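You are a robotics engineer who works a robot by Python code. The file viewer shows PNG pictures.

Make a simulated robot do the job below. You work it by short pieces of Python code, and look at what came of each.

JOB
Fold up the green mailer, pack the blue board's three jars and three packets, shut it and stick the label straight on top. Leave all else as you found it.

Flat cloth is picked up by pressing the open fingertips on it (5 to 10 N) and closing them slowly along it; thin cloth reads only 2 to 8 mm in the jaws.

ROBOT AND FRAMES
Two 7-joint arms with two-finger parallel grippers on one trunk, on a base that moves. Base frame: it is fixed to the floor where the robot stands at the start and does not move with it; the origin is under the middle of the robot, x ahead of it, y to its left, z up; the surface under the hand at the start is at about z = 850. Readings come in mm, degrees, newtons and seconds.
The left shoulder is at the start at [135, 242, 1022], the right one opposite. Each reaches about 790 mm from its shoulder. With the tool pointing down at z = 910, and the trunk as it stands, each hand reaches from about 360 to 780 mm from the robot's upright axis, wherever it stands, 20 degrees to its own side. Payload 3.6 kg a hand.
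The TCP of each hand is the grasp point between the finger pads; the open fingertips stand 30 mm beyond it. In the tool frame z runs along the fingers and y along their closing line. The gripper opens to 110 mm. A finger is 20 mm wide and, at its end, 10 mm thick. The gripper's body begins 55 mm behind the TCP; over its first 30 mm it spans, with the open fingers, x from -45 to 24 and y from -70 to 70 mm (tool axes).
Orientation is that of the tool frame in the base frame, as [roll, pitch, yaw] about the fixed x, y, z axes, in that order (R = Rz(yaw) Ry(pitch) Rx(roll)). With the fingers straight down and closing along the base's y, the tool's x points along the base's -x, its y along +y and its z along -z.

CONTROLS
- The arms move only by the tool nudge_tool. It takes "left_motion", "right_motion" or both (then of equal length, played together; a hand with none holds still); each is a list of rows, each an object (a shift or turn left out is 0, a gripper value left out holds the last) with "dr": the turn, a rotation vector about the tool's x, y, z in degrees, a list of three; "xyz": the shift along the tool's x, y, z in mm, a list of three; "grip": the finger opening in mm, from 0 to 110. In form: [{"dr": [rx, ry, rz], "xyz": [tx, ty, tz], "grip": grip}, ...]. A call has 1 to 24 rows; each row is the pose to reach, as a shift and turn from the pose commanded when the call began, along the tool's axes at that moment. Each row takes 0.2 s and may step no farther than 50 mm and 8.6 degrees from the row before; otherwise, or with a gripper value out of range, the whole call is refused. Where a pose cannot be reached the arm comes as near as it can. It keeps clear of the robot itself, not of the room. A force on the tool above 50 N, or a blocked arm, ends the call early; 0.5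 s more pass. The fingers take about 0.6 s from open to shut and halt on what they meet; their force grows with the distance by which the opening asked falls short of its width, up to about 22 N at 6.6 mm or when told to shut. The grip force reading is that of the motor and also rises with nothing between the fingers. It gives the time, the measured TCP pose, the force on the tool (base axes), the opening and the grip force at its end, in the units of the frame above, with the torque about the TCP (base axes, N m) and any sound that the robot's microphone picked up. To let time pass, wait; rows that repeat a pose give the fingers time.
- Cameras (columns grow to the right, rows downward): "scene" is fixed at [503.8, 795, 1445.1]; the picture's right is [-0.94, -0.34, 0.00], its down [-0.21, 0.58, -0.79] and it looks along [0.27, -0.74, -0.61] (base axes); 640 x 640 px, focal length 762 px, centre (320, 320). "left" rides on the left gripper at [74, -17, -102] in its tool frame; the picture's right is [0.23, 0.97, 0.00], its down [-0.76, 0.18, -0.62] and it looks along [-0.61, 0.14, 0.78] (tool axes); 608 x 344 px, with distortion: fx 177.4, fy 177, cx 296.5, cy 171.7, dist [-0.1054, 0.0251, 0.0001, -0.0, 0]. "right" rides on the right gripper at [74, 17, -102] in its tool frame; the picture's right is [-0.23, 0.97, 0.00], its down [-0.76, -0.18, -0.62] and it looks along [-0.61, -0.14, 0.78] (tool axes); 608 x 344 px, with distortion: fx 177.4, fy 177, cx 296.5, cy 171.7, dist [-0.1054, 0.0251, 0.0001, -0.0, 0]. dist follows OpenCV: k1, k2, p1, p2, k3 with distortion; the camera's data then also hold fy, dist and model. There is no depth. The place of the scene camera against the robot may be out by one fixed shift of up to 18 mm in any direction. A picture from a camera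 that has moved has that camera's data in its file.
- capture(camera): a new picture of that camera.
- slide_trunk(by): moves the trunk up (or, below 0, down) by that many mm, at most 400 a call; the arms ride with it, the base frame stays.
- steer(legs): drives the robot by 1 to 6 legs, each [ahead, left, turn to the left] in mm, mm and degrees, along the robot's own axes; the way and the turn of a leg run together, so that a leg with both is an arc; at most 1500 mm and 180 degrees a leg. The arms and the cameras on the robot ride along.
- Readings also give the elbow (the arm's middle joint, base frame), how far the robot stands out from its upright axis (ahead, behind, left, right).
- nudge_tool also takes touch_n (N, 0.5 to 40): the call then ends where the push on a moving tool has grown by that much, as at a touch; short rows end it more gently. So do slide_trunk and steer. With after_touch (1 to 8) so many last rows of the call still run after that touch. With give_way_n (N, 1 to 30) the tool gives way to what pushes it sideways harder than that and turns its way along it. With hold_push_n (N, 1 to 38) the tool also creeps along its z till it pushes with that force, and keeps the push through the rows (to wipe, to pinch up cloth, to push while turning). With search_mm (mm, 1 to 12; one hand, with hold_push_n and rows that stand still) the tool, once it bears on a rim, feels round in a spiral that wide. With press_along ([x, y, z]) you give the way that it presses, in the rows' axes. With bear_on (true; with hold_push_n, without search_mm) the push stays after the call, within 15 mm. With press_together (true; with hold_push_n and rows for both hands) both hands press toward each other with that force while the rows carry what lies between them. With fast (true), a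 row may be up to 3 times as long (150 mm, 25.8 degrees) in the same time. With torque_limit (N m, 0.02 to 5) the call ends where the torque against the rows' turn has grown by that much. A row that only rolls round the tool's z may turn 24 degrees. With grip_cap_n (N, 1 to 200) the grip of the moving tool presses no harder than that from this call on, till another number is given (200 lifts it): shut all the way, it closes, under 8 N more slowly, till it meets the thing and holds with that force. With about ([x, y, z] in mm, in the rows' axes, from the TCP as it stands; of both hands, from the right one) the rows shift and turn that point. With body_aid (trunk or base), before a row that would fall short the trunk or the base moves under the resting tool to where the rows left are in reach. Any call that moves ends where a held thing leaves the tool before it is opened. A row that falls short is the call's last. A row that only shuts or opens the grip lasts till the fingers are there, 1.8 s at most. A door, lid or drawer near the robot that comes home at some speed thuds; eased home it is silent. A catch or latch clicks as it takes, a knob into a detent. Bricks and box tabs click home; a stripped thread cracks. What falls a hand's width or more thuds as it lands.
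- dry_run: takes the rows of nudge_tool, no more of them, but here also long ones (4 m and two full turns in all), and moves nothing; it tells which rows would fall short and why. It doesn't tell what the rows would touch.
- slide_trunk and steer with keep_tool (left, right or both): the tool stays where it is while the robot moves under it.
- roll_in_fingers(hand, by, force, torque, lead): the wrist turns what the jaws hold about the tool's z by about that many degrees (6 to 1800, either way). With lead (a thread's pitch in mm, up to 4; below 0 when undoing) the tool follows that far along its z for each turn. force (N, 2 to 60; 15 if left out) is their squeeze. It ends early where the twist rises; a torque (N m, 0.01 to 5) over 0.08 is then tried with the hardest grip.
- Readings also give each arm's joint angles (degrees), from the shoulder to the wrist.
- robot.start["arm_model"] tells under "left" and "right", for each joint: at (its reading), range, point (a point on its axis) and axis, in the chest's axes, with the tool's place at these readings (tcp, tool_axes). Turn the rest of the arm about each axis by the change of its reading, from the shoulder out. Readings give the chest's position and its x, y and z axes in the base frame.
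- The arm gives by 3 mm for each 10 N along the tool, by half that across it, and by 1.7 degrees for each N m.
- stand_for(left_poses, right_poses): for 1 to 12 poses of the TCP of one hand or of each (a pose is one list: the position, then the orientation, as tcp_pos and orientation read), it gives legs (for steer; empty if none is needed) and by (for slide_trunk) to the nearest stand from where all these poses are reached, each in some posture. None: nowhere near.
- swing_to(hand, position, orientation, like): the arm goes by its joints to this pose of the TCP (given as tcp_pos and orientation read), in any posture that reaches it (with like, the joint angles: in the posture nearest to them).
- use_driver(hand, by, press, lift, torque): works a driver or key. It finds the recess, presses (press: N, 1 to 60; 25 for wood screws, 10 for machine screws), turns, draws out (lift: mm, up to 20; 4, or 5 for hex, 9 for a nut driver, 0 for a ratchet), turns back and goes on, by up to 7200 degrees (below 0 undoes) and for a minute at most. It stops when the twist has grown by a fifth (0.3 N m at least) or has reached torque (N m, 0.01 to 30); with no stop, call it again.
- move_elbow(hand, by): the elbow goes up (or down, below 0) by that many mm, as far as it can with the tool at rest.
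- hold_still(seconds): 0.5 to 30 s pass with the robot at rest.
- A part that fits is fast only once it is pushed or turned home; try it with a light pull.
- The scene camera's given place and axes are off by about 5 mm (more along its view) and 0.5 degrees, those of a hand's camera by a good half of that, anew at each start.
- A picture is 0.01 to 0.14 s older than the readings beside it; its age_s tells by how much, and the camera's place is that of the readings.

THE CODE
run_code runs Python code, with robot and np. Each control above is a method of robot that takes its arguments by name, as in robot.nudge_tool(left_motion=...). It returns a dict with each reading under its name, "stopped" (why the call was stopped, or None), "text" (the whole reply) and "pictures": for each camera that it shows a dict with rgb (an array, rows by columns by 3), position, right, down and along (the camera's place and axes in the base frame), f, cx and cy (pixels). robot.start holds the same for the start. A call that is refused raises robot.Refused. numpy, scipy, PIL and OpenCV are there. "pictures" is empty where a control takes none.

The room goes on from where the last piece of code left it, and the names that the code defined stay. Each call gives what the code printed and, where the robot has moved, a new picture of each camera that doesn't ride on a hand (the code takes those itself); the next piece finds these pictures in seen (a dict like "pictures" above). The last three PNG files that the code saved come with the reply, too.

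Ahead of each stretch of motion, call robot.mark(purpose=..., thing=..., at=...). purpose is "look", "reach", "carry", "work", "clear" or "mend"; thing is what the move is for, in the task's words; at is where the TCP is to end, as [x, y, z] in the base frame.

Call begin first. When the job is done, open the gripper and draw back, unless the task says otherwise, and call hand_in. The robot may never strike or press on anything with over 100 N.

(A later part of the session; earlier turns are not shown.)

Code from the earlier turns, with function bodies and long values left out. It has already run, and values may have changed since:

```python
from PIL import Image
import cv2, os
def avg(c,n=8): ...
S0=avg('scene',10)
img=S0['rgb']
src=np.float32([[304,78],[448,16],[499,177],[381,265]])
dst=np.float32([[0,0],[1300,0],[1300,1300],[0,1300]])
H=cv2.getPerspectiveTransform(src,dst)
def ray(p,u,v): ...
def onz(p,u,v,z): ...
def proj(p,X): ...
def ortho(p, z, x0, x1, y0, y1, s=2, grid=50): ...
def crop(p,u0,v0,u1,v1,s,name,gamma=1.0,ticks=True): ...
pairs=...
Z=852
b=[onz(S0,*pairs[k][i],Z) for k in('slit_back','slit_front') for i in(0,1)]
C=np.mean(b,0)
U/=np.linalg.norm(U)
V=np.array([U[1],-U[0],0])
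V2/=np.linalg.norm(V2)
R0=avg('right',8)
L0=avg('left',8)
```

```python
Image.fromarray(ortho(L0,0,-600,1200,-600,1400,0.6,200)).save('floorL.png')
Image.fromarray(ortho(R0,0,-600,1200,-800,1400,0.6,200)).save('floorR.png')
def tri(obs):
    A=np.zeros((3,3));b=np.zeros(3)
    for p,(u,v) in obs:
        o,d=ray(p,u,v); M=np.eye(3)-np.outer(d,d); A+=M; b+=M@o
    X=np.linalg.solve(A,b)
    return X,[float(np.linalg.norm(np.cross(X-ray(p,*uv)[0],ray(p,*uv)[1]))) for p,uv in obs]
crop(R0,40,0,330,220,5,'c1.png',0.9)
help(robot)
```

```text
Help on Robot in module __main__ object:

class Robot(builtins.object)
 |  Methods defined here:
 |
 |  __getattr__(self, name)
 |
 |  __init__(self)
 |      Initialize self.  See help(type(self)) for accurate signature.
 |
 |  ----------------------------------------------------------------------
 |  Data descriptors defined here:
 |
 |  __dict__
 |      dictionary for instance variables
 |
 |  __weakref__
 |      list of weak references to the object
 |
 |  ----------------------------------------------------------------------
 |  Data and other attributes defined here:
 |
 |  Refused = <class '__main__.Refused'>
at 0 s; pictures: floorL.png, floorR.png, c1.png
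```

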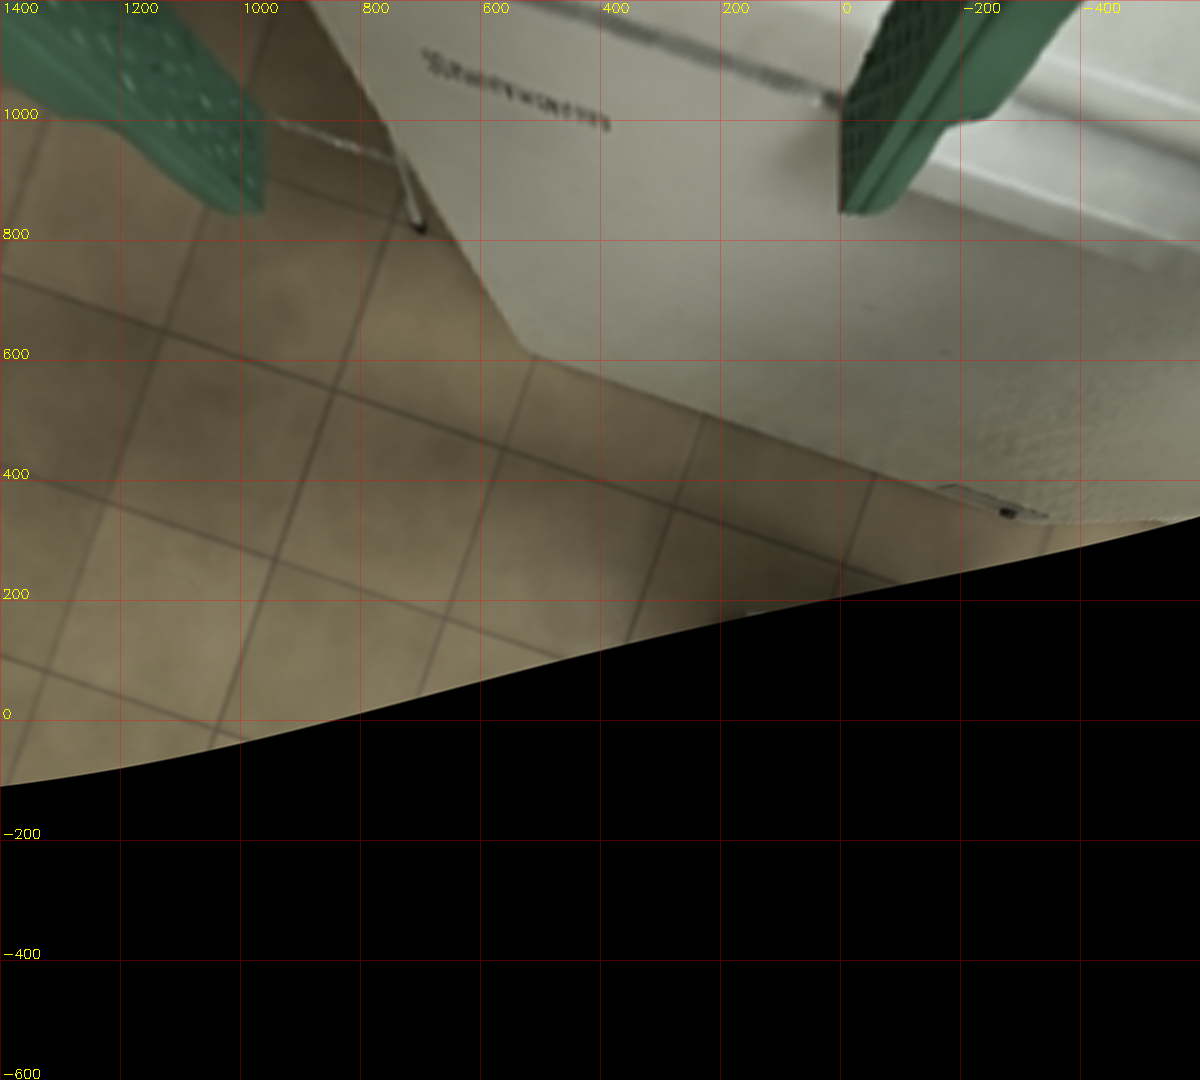

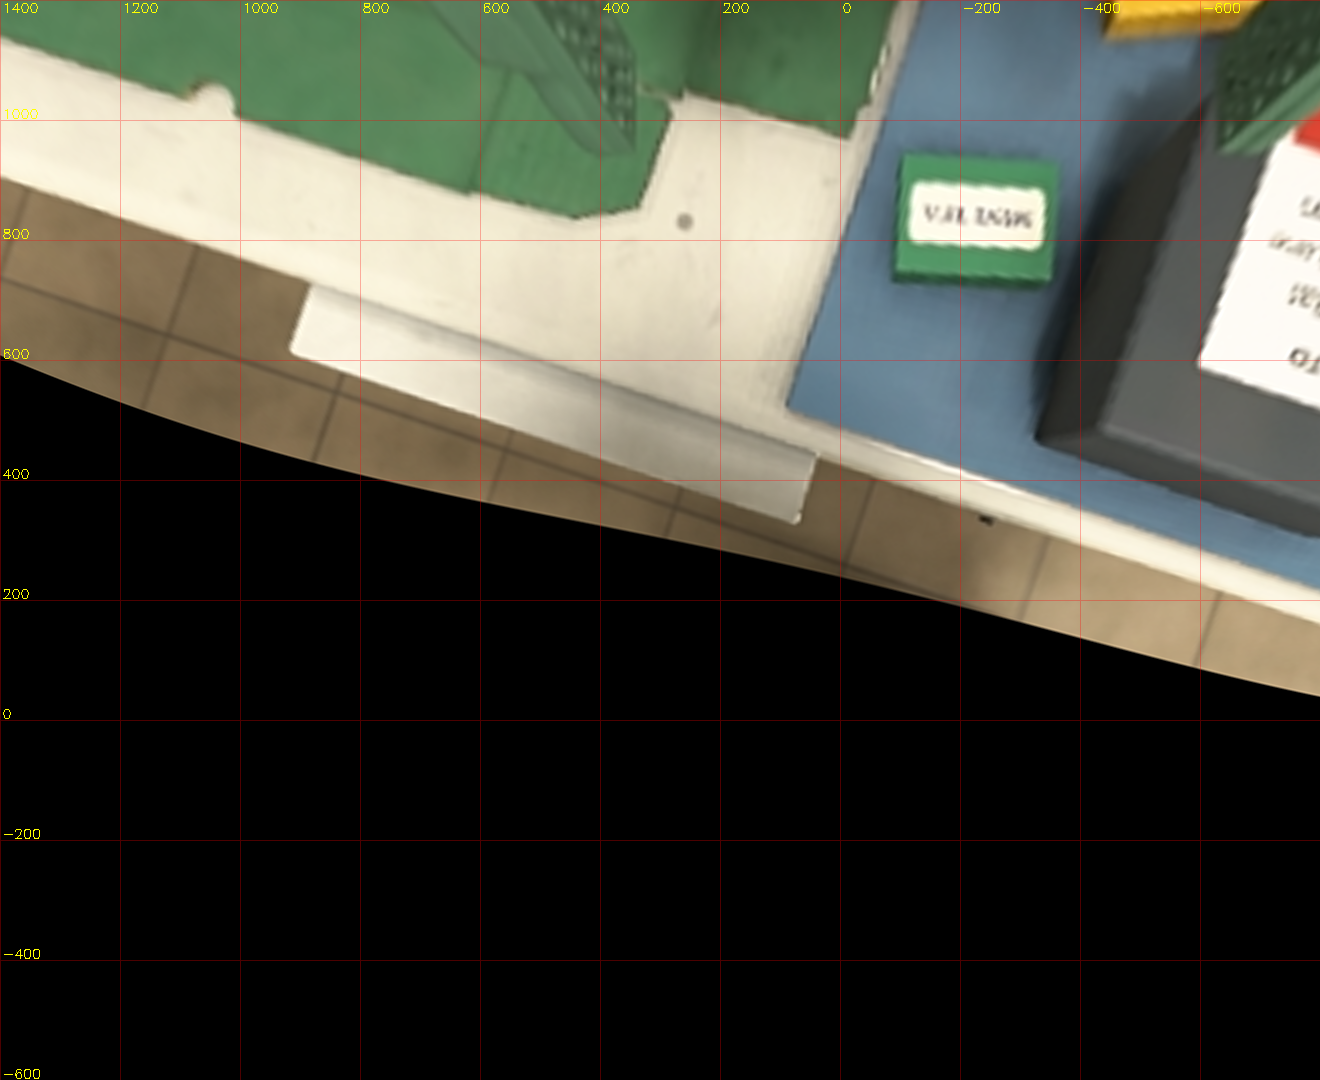

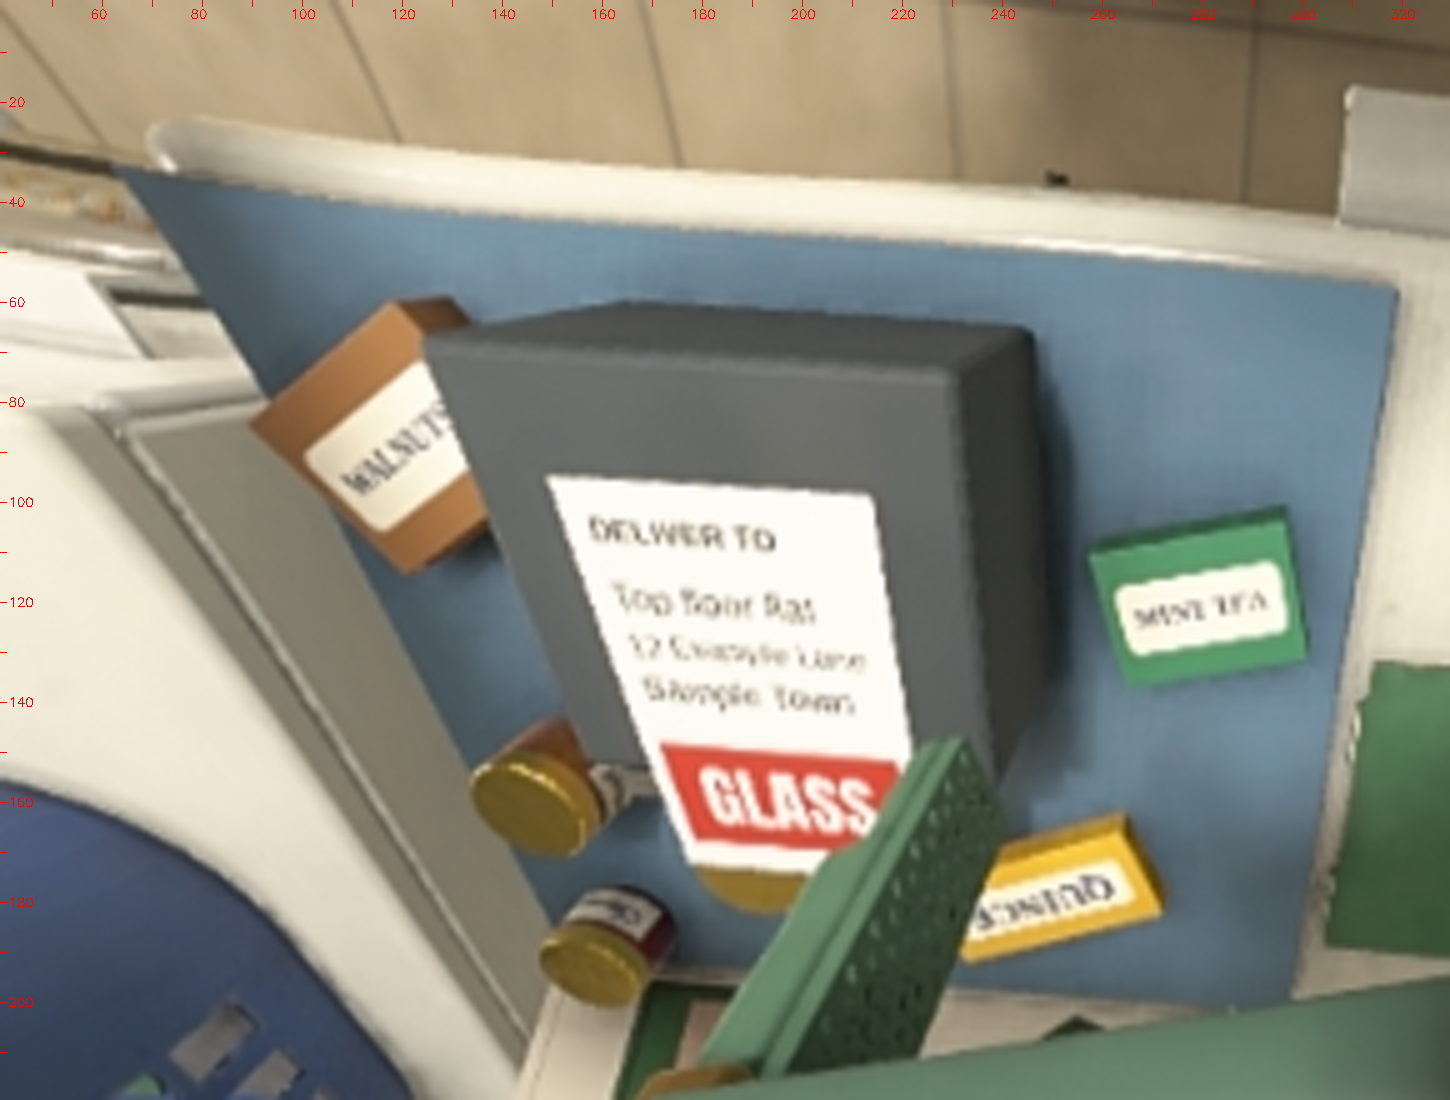

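```python
from scipy.spatial.transform import Rotation as Rot, Slerp
def RPY(o): return Rot.from_euler('xyz',o,degrees=True).as_matrix()
def toRPY(R): return Rot.from_matrix(R).as_euler('xyz',degrees=True)
ST=dict(robot.start)
def pose(h,st=None):
    st=st or ST
    return np.array(st[h+'_tcp_pos'],float),RPY(st[h+'_orientation'])
def boxedges(lo,hi):
    c=np.array([[x,y,z] for x in(lo[0],hi[0]) for y in(lo[1],hi[1]) for z in(lo[2],hi[2])],float)
    return [(c[i],c[j]) for i in range(8) for j in range(i+1,8) if bin(i^j).count('1')==1]
def overlay(p,segs,u0,v0,u1,v1,s,name,gamma=0.85,col=(255,0,0)):
    a=p['rgb'][v0:v1,u0:u1]; a=(255*(a/255.)**gamma).astype(np.uint8)
    o=cv2.resize(a,None,fx=s,fy=s,interpolation=cv2.INTER_CUBIC)
    for sg in segs:
        A,B=sg[0],sg[1]; c=sg[2] if len(sg)>2 else col
        pts=proj(p,np.linspace(A,B,8))
        if (pts[:,0]<-5000).any() or np.abs(pts).max()>3000: continue
        pts=((pts-[u0,v0]+0.5)*s-0.5)
        cv2.polylines(o,[np.round(pts*16).astype(np.int32)],False,c,1,cv2.LINE_AA,4)
    st=10 if s>=4 else 20
    for u in range((u0//st+1)*st,u1,st):
        c=int((u-u0+0.5)*s); cv2.line(o,(c,0),(c,6),(255,0,0),1)
        if u%(2*st)==0: cv2.putText(o,str(u),(c-12,18),0,0.42,(255,0,0),1)
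    for v in range((v0//st+1)*st,v1,st):
        c=int((v-v0+0.5)*s); cv2.line(o,(0,c),(6,c),(255,0,0),1)
        if v%(2*st)==0: cv2.putText(o,str(v),(8,c+4),0,0.42,(255,0,0),1)
    Image.fromarray(o).save(name)
def gripsegs(p,R,w,body=True):
    E=boxedges([-10,w/2,-55],[10,w/2+10,30])+boxedges([-10,-w/2-10,-55],[10,-w/2,30])
    if body: E+=boxedges([-45,-70,-85],[24,70,-55])
    return [(p+R@a,p+R@b) for a,b in E]
p,R=pose('right')
overlay(S0,gripsegs(p,R,110),520,0,640,260,5,'c1.png',0.7)
overlay(R0,gripsegs(p,R,110,False),120,100,500,300,3,'c2.png')
p,R=pose('left')
overlay(L0,gripsegs(p,R,110,False),100,100,480,300,3,'c3.png')
```

```text
at 0 s; pictures: c1.png, c2.png, c3.png
```

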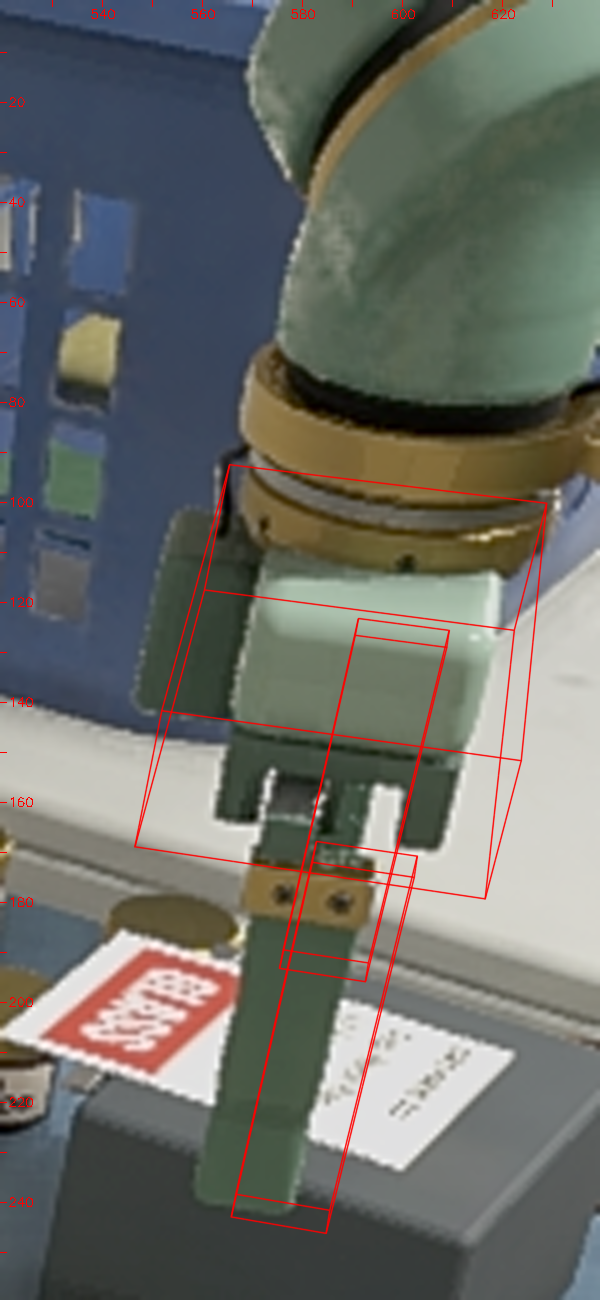

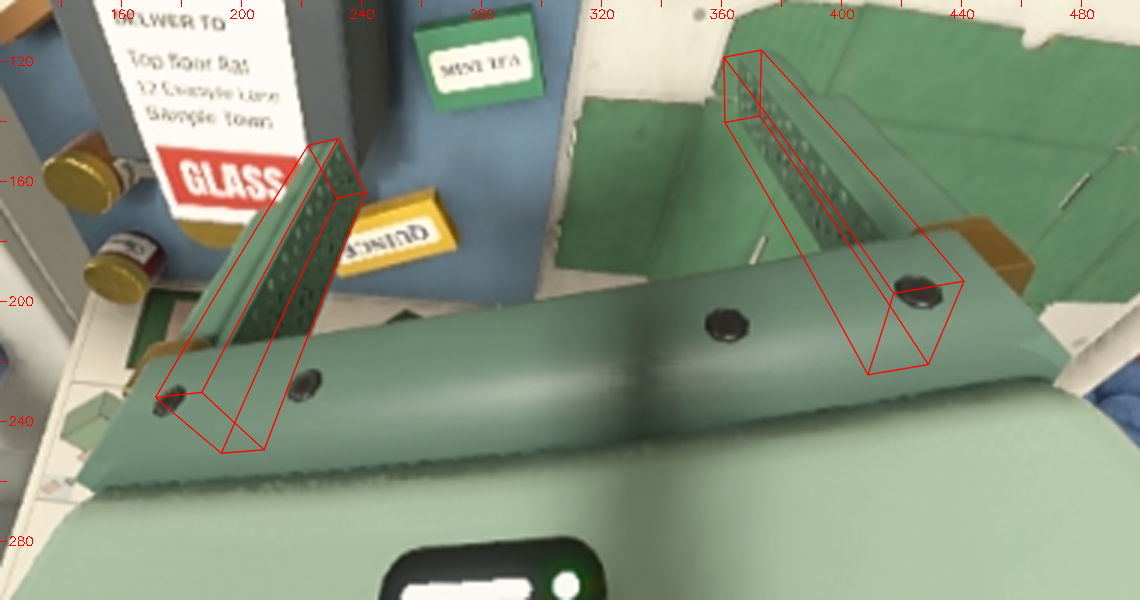

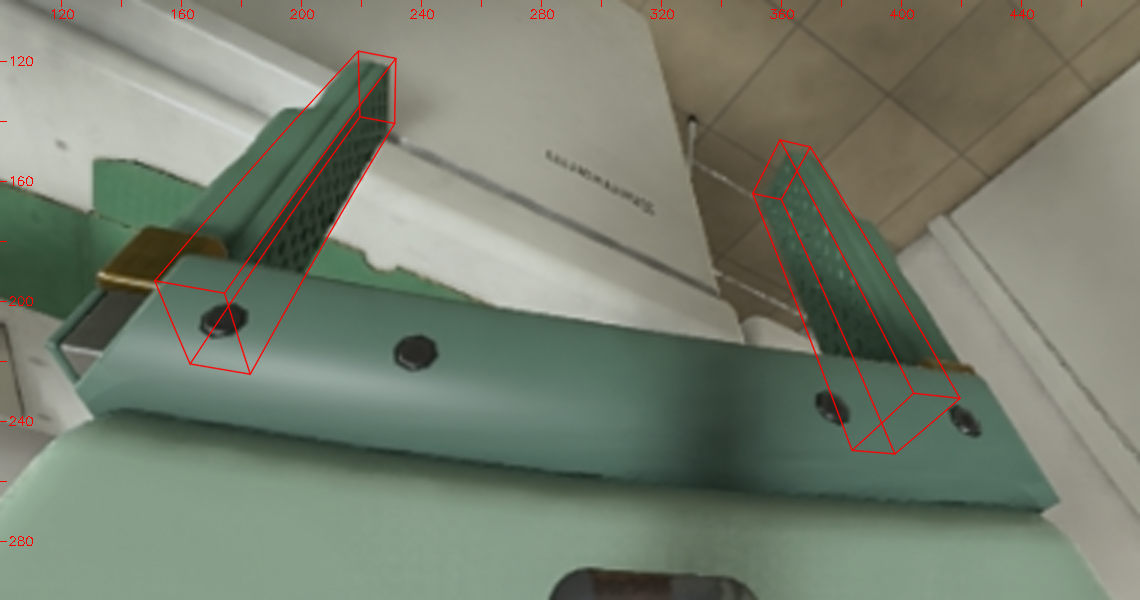

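```python
LOG=[]
def upd(r,quiet=False):
    global ST
    ST=dict(ST); ST.update({k:v for k,v in r.items()}); LOG.append({k:v for k,v in r.items() if k!='pictures'})
    return r
robot.mark(purpose='reach',thing='green mailer',at=[622,205,1033])
r=upd(robot.steer(legs=[[100,411,-18.8]]))
print(r['text'])
S1=avg('scene',6); R1=avg('right',6); L1=avg('left',6)
for n,p in(('R1',R1),('L1',L1)):
    Image.fromarray(p['rgb']).resize((1216,688),Image.LANCZOS).save(n+'.png')
```

```text
time: 2.6
left_tcp_pos: [628.8, 600.4, 1005.9]
left_orientation: [180.0, 0.0, 161.4]
left_contact_force: [0.3, 0.0, 0.7]
left_torque: [0.01, 0.0, -0.03]
left_width: 109.8
left_gripper_force: 0.1
left_joint angles: [33.5, 134.2, 0.4, 128.7, 162.3, -92.2, 55.2]
left_elbow: [418.9, 794.8, 1241.2]
right_tcp_pos: [610.9, 206.1, 1035.8]
right_orientation: [-180.0, -0.1, 161.3]
right_contact_force: [0.9, 0.0, 0.2]
right_torque: [0.03, 0.01, -0.03]
right_width: 110.0
right_gripper_force: 0.1
right_joint angles: [143.5, 16.2, -95.4, 93.5, -93.8, 113.4, -140.9]
right_elbow: [440.1, -23.1, 1196.1]
trunk travel left (down, up): [-142.0, 621.0]
robot x, y, heading: [164.8, 388.7, -18.6]
stands out: [540.0, 273.0, 542.0, 361.0]
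chest position: [275.5, 350.4, 1028.8]
chest axes: [[0.897, -0.3016, -0.3232], [0.3189, 0.9478, 0.0007], [0.3061, -0.1037, 0.9463]]
at 3 s; pictures: scene, R1.png, L1.png
```

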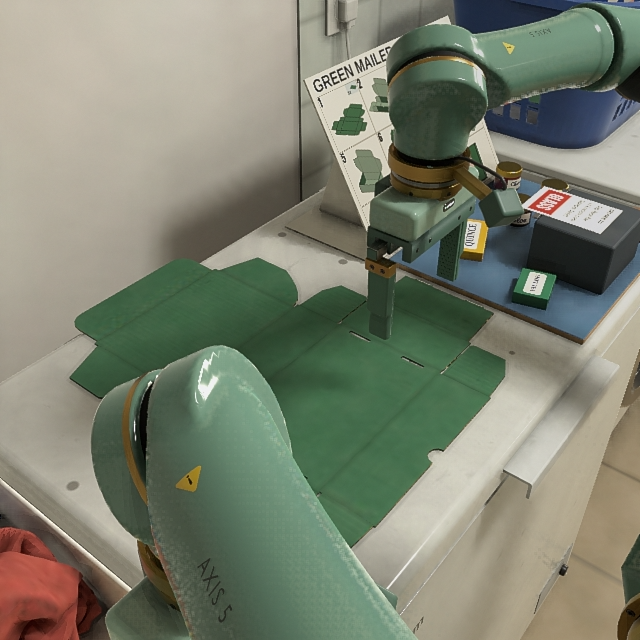

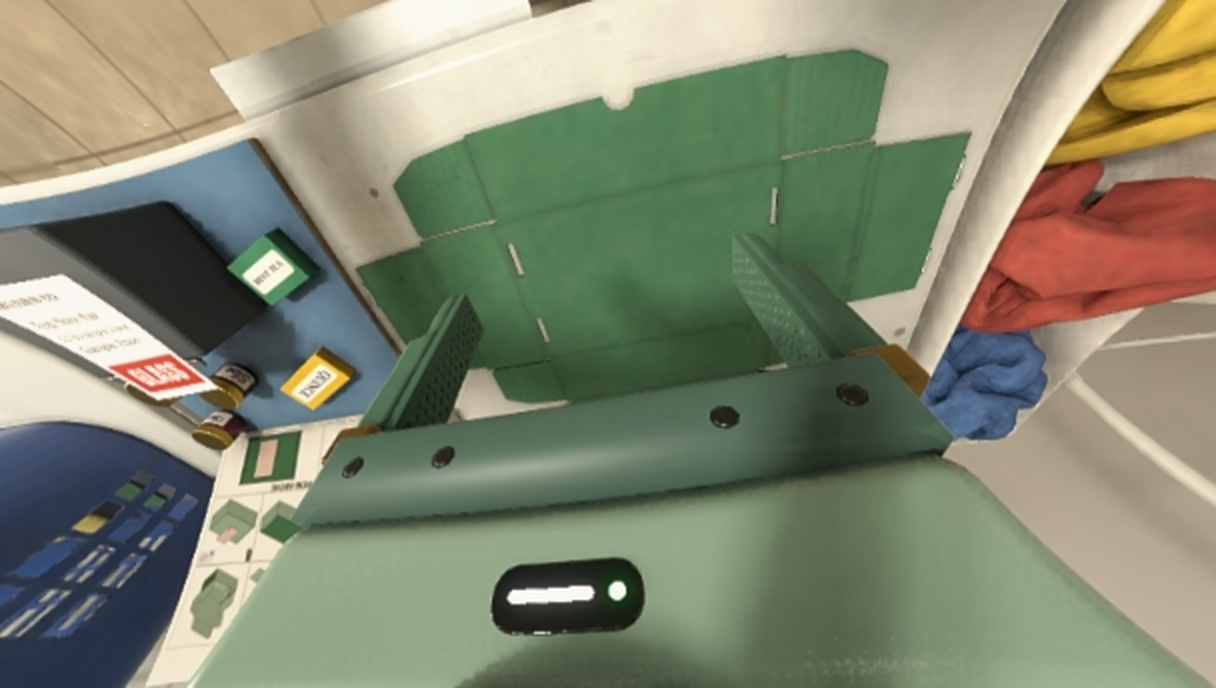

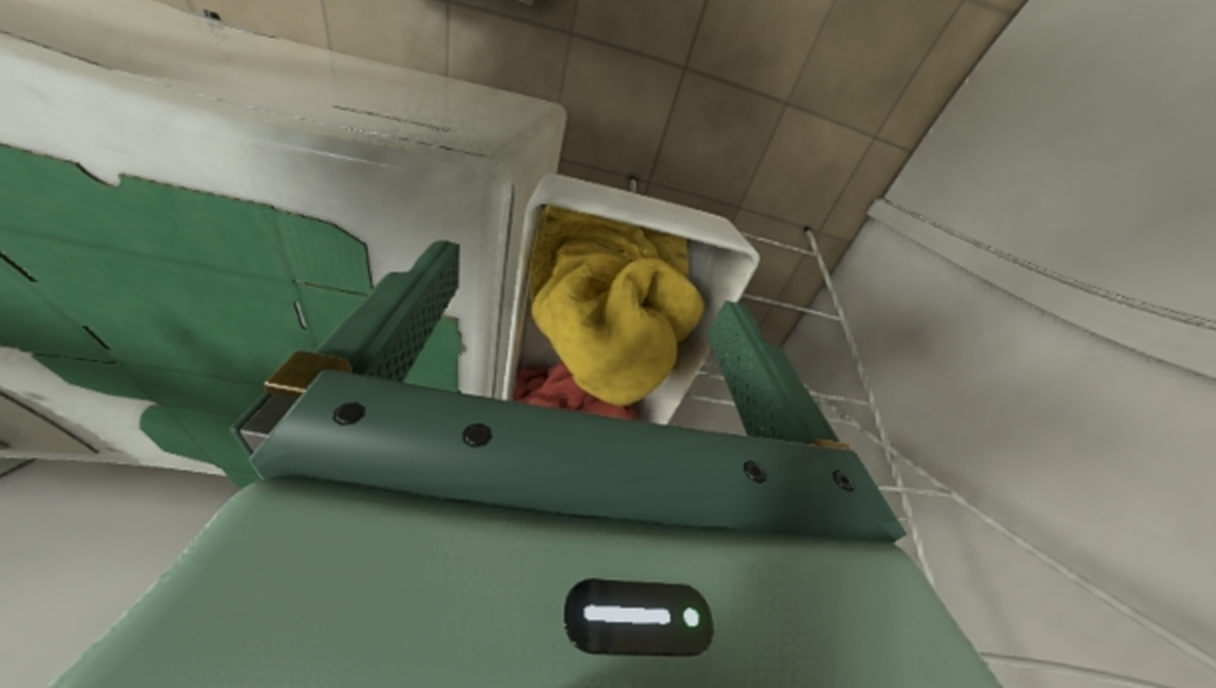

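```python
def Rz(a): return Rot.from_euler('z',a,degrees=True).as_matrix()
def Rx(a): return Rot.from_euler('x',a,degrees=True).as_matrix()
def Ry(a): return Rot.from_euler('y',a,degrees=True).as_matrix()
def Rax(ax,a): ax=np.asarray(ax,float); return Rot.from_rotvec(np.radians(a)*ax/np.linalg.norm(ax)).as_matrix()
# panels in flat coordinates (v,u); hinge = point, axis (positive angle folds up)
PAN={}
def addp(n,par,pt,ax,poly): PAN[n]=dict(par=par,pt=np.array([*pt,0.]) if pt else None,ax=np.array([*ax,0.]) if ax else None,poly=np.array([[*q,0.] for q in poly]))
addp('base',None,None,None,[(-75.5,-113),(75.5,-113),(75.5,113),(-75.5,113)])
addp('front','base',(-75.5,0),(0,1),[(-75.5,-112),(-141.2,-112),(-141.2,-10),(-133,-7),(-130,0),(-133,7),(-141.2,10),(-141.2,112),(-75.5,112)])
addp('back','base',(75.5,0),(0,-1),[(75.5,-112),(142.7,-112),(142.7,112),(75.5,112)])
addp('lid','back',(142.7,0),(0,-1),[(142.7,-104.5),(285,-104.5),(285,104.5),(142.7,104.5)])
addp('tuck','lid',(285,0),(0,-1),[(285,-101),(330,-101),(341,-97),(346,-86),(346,86),(341,97),(330,101),(285,101)])
for s,n in((1,'L'),(-1,'R')):
    addp('fear'+n,'front',(0,111*s),(s,0),[(-77.5,111*s),(-77.5,177*s),(-80.5,181.2*s),(-123.2,181.2*s),(-136.4,156*s),(-139,111*s)])
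    addp('bear'+n,'back',(0,111*s),(s,0),[(77.5,111*s),(77.5,177*s),(80.5,181.2*s),(123.2,181.2*s),(136.2,156*s),(139,111*s)])
    addp('out'+n,'base',(0,113*s),(s,0),[(-74.8,113*s),(-74.8,180.5*s),(74.8,180.5*s),(74.8,113*s)])
    addp('strip'+n,'out'+n,(0,180.5*s),(s,0),[(-74.8,180.5*s),(-70,187*s),(70,187*s),(74.8,180.5*s)])
    addp('in'+n,'strip'+n,(0,187*s),(s,0),[(-70,187*s),(-67.7,254.6*s),(-53,254.6*s),(-51,258*s),(-27,258*s),(-25,254.6*s),(25,254.6*s),(27,258*s),(51,258*s),(53,254.6*s),(67.7,254.6*s),(70,187*s)])
    addp('wing'+n,'lid',(0,104.5*s),(s,0),[(146,104.5*s),(152,118*s),(165,133*s),(185,150*s),(205,162.4*s),(257.4,162.4*s),(281,104.5*s)])
def panT(n,ang):
    P_=PAN[n]
    if P_['par'] is None: return np.eye(3),np.zeros(3)
    Rp,tp=panT(P_['par'],ang); Rr=Rax(P_['ax'],ang.get(n,0))
    return Rp@Rr, Rp@(P_['pt']-Rr@P_['pt'])+tp
BOX=dict(x=697.,y=205.5,yaw=-18.9,z=852.)
def B2b(q,B=None):
    B=B or BOX
    return np.asarray(q,float)@Rz(B['yaw']).T+[B['x'],B['y'],B['z']]
def b2B(q,B=None):
    B=B or BOX
    return (np.asarray(q,float)-[B['x'],B['y'],B['z']])@Rz(B['yaw'])
def panpt(n,q,ang,B=None):
    R_,t_=panT(n,ang); q=np.array(q,float)
    if q.shape[-1]==2: q=np.concatenate([q,np.zeros(q.shape[:-1]+(1,))],-1)
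    return B2b(q@R_.T+t_,B)
def boxsegs(ang,B=None,only=None):
    sg=[]
    for n,P_ in PAN.items():
        if only and n not in only: continue
        w=panpt(n,P_['poly'],ang,B)
        sg+=[(w[i],w[(i+1)%len(w)]) for i in range(len(w))]
    return sg
ANG={}
crop(R1,160,10,340,215,6,'c1.png',0.85)
crop(R1,330,10,510,215,6,'c2.png',0.85)
p,R=pose('right')
overlay(S1,gripsegs(p,R,110),340,160,540,350,6,'c3.png',0.7)
```

```text
at 3 s; pictures: c1.png, c2.png, c3.png
```

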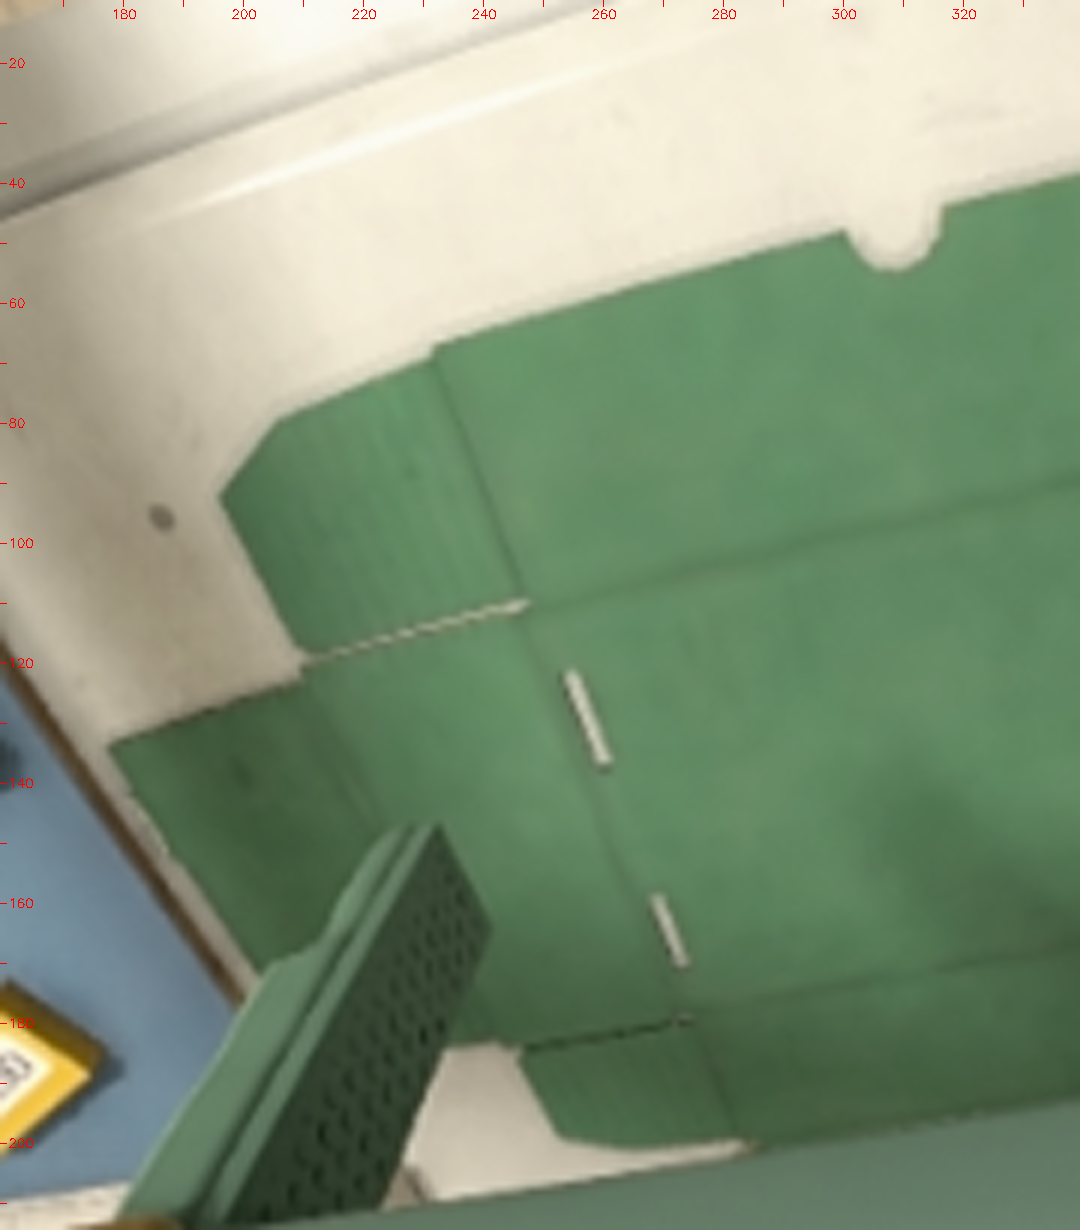

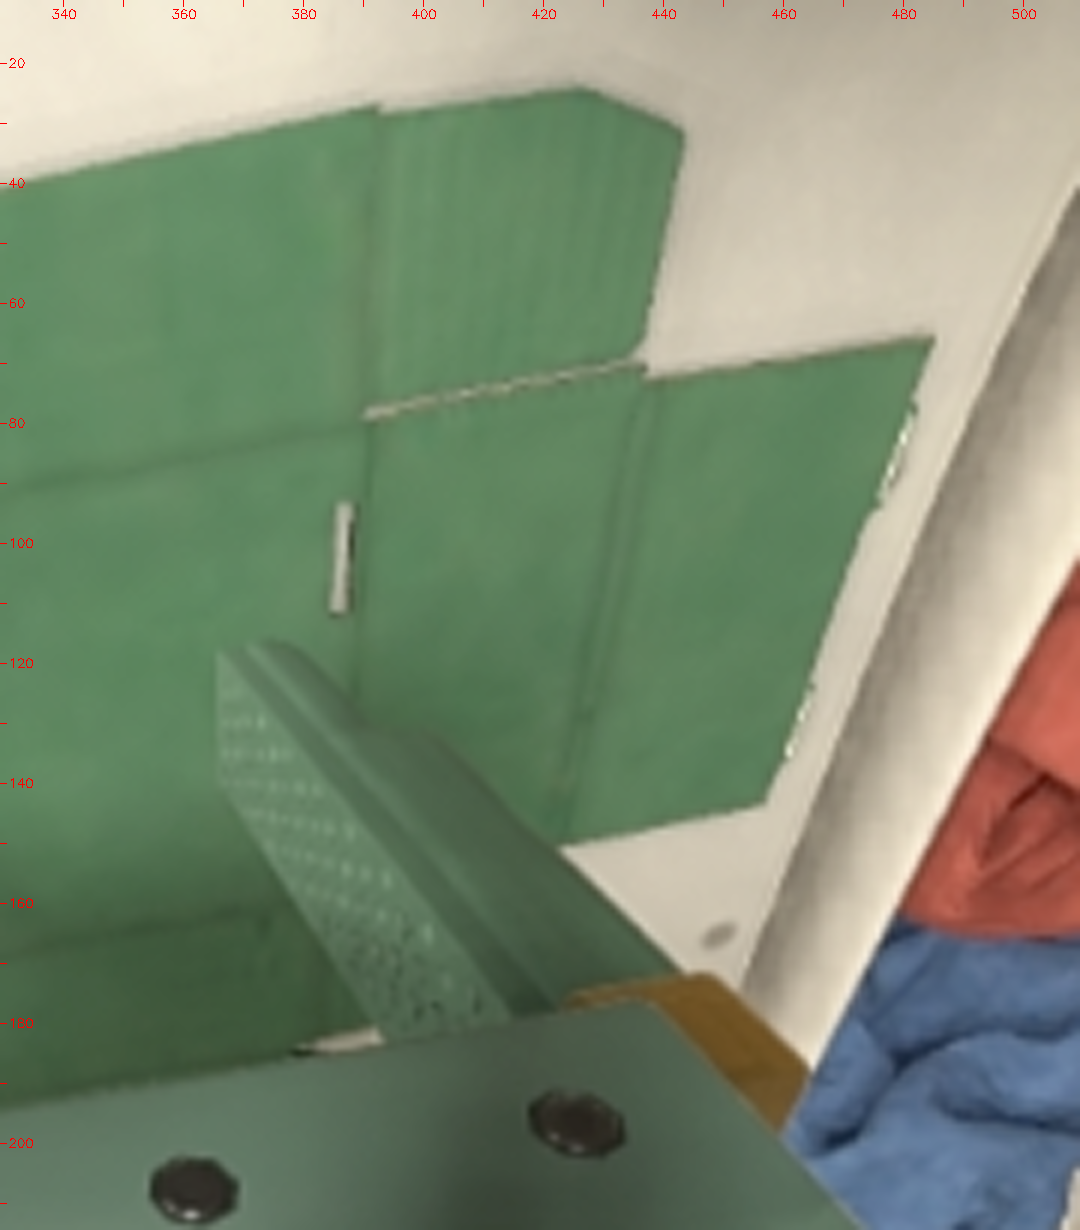

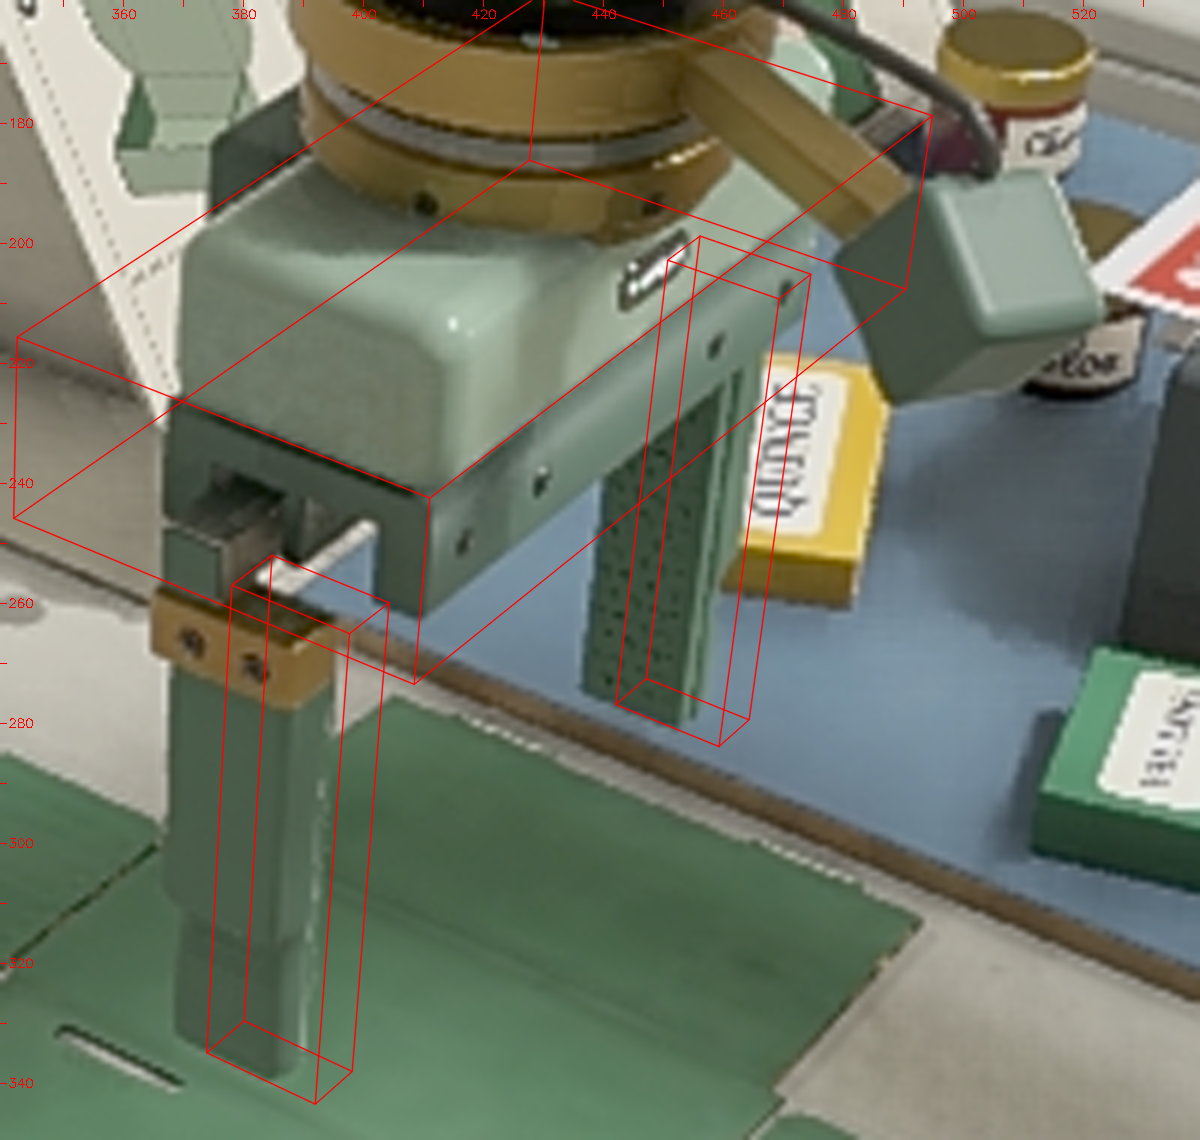

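```python
from scipy.optimize import least_squares
CAL={'scene':np.zeros(6),'left':np.zeros(6),'right':np.zeros(6)}
def cal(p,c,par=None):
    par=CAL[c] if par is None else par
    q=dict(p); M=np.stack([p['right'],p['down'],p['along']],1)
    u_,_,vt=np.linalg.svd(M); M=u_@vt
    M2=M@Rot.from_rotvec(np.radians(par[3:])).as_matrix()
    q['position']=np.array(p['position'])+M@par[:3]; q['right'],q['down'],q['along']=M2.T
    return q
feat={}
for k,(l,r) in pairs.items():
    feat[k+'L']={'S0':l}; feat[k+'R']={'S0':r}
feat['stainA']={'S0':(511.5,352.1),'R1':(186.5,95.8)}
feat['stainB']={'S0':(72.5,485.3),'R1':(449.2,165.3)}
feat['slotRf']={'S0':(411.9,361.3),'R1':(257.5,129.2)}
feat['slotRb']={'S0':(359.5,335.9),'R1':(271.2,164.7)}
feat['slotLf']={'S0':(294.5,471.5),'R1':(386.3,102.3)}
for k,v in {'front_topR':(231.7,67.3),'fear1R':(205.8,79.3),'fear2R':(196.0,92.2),'inner_nearR':(177.5,133.8),'slit_frontR':(247.5,110.2),'bear2R':(252.8,199.0),'front_topL':(392.7,26.8),'fear1L':(426.5,24.0),'fear2L':(443.7,31.7),'inner_nearL':(485.3,65.5),'inner_farL':(457.0,143.3),'slit_frontL':(390.2,78.5)}.items(): feat[k]['R1']=v
def o2p(p,c,r): return tuple(proj(p,[850-r/1.6,450-c/1.6,850]))
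for k,v in {'stainA':(628.5,537),'inner_nearR':(739,480),'inner_farR':(809,269),'fear2R':(598,527),'fear1R':(555,535),'slotRf':(570,241),'slotLf':(196,246),'fear2L':(40,340)}.items(): feat[k]['R0']=o2p(R0,*v)
for k,v in {'stainA':(638,531),'inner_nearR':(753,475),'inner_farR':(831,259),'fear2R':(609,520)}.items(): feat[k]['L0']=o2p(L0,*v)
for k,v in {'front_topL':(273,207),'fear2L':(367,247),'fear1L':(330,221),'slit_frontL':(295,284),'slotLf':(299,314)}.items(): feat[k]['L1']=(v[0]/2-.25,v[1]/2-.25)
IM={'S0':(S0,'scene'),'S1':(S1,'scene'),'R0':(R0,'right'),'R1':(R1,'right'),'L0':(L0,'left'),'L1':(L1,'left')}
st0=robot.start; st1=dict(ST)
def tp(h,st,q): p,R=pose(h,st); return p+R@np.array(q,float)
fixed=[('S1',tp('right',st1,[-10,-55,30]),(436.7,274.7)),('S1',tp('right',st1,[10,-55,30]),(452.8,280.5)),('S1',tp('right',st1,[10,55,30]),(390.3,335.3)),('S0',tp('right',st0,[0,62,30]),(568.5,241.1)),
('R1',tp('right',st1,[9,-55,30]),(232.3,146.8)),('R1',tp('right',st1,[-9,-55,30]),(241.5,163.7)),('R1',tp('right',st1,[9,55,30]),(365.7,118.0)),('R1',tp('right',st1,[-9,55,30]),(365.8,140.0))]
names=[k for k in feat if len(feat[k])>1]
def res(x,zfix=None):
    C_={'scene':x[0:6],'right':x[6:12],'left':x[12:18]}; z=x[18]; P_=x[19:].reshape(-1,2)
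    cs={k:cal(p,c,C_[c]) for k,(p,c) in IM.items()}
    r=[]
    for k,xy in zip(names,P_):
        for im,uv in feat[k].items(): r+=list((proj(cs[im],[*xy,z-(2 if 'stain' in k else 0)])-uv)/(0.9 if im[0]=='L' else 0.5))
    for im,X,uv in fixed: r+=list((proj(cs[im],X)-uv)/(1.0 if im[0]=='S' else 2.5))
    r+=list(x[0:3]/9)+list(x[3:6]/0.4)+list(x[6:9]/2)+list(x[9:12]/0.25)+list(x[12:15]/2)+list(x[15:18]/0.25)+[(z-852)/5 if zfix is None else (z-zfix)/0.2]
    return np.array(r)
x0=np.r_[np.zeros(18),852,np.concatenate([onz(S0,*feat[k]['S0'],852)[:2] for k in names])]
sol=least_squares(res,x0,loss='soft_l1'); x=sol.x
np.set_printoptions(precision=2,suppress=True,linewidth=160)
print(x[:6],x[6:12],x[12:18],x[18],np.sqrt(np.mean(sol.fun**2))); print(sol.fun[-35:])
def usefit(x):
    CAL.update(scene=x[0:6],right=x[6:12],left=x[12:18])
    Sc=cal(S0,'scene'); Z=x[18]
    b=[onz(Sc,*pairs[k][i],Z) for k in('slit_back','slit_front') for i in(0,1)]
    C=np.mean(b,0); U=(b[0]-b[1]+b[2]-b[3]); yaw=np.degrees(np.arctan2(-U[0],U[1]))
    BOX.update(x=C[0],y=C[1],yaw=yaw,z=Z); print(BOX)
    for k,(l,r) in pairs.items(): print(k,b2B(onz(Sc,*l,Z))[:2],b2B(onz(Sc,*r,Z))[:2])
usefit(x)
overlay(cal(R1,'right'),boxsegs({}),150,0,510,220,4,'c1.png')
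overlay(cal(L1,'left'),boxsegs({}),0,40,280,260,4,'c2.png')
```

```text
[  5.7    2.58 -12.66  -0.07  -0.11  -0.19] [-2.15  1.95  1.52  0.01 -0.01 -0.16] [ 0.23 -1.13  0.21  0.15  0.24 -0.03] 851.1272269549012 5.494248370467131
[-0.42 -0.22  0.29  0.89  1.77 -1.09 -0.14  0.61  0.32  0.05 -0.01 -0.11 -0.53  0.72 -0.54 -0.07  0.63  0.29 -1.41 -0.19 -0.27 -0.48 -1.07  0.97  0.76  0.04
 -0.05 -0.64  0.11 -0.57  0.1   0.59  0.97 -0.11 -0.17]
{'x': np.float64(697.7686415579185), 'y': np.float64(207.12216200031128), 'yaw': np.float64(-18.749930022728776), 'z': np.float64(851.1272269549012)}
slit_back [ 75.85 113.92] [  76.48 -113.35]
slit_front [-75.85 113.01] [ -76.48 -113.58]
inner_far [ 67.56 256.97] [  68.62 -257.82]
inner_near [-68.86 256.6 ] [ -67.85 -257.39]
outer_far [ 74.63 184.74] [  75.58 -185.17]
outer_near [-75.71 184.51] [ -75.75 -185.15]
front_top [-142.57  112.59] [-142.26 -113.21]
fear1 [-137.77  157.76] [-137.3 -157. ]
fear2 [-124.78  182.29] [-123.67 -183.83]
fear3 [-82.   182.32] [ -80.39 -183.41]
bear1 [136.85 157.39] [ 137.48 -158.39]
bear2 [123.47 182.9 ] [ 124.58 -183.81]
bear3 [ 80.69 182.59] [  82.11 -182.83]
wing1 [258.56 163.86] [ 260.28 -163.66]
wing2 [205.5  163.75] [ 207.54 -163.98]
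lidfront [285.98 105.77] [ 286.96 -104.67]
lidhinge [143.73 105.29] [ 143.98 -106.21]
at 3 s; pictures: c1.png, c2.png
```

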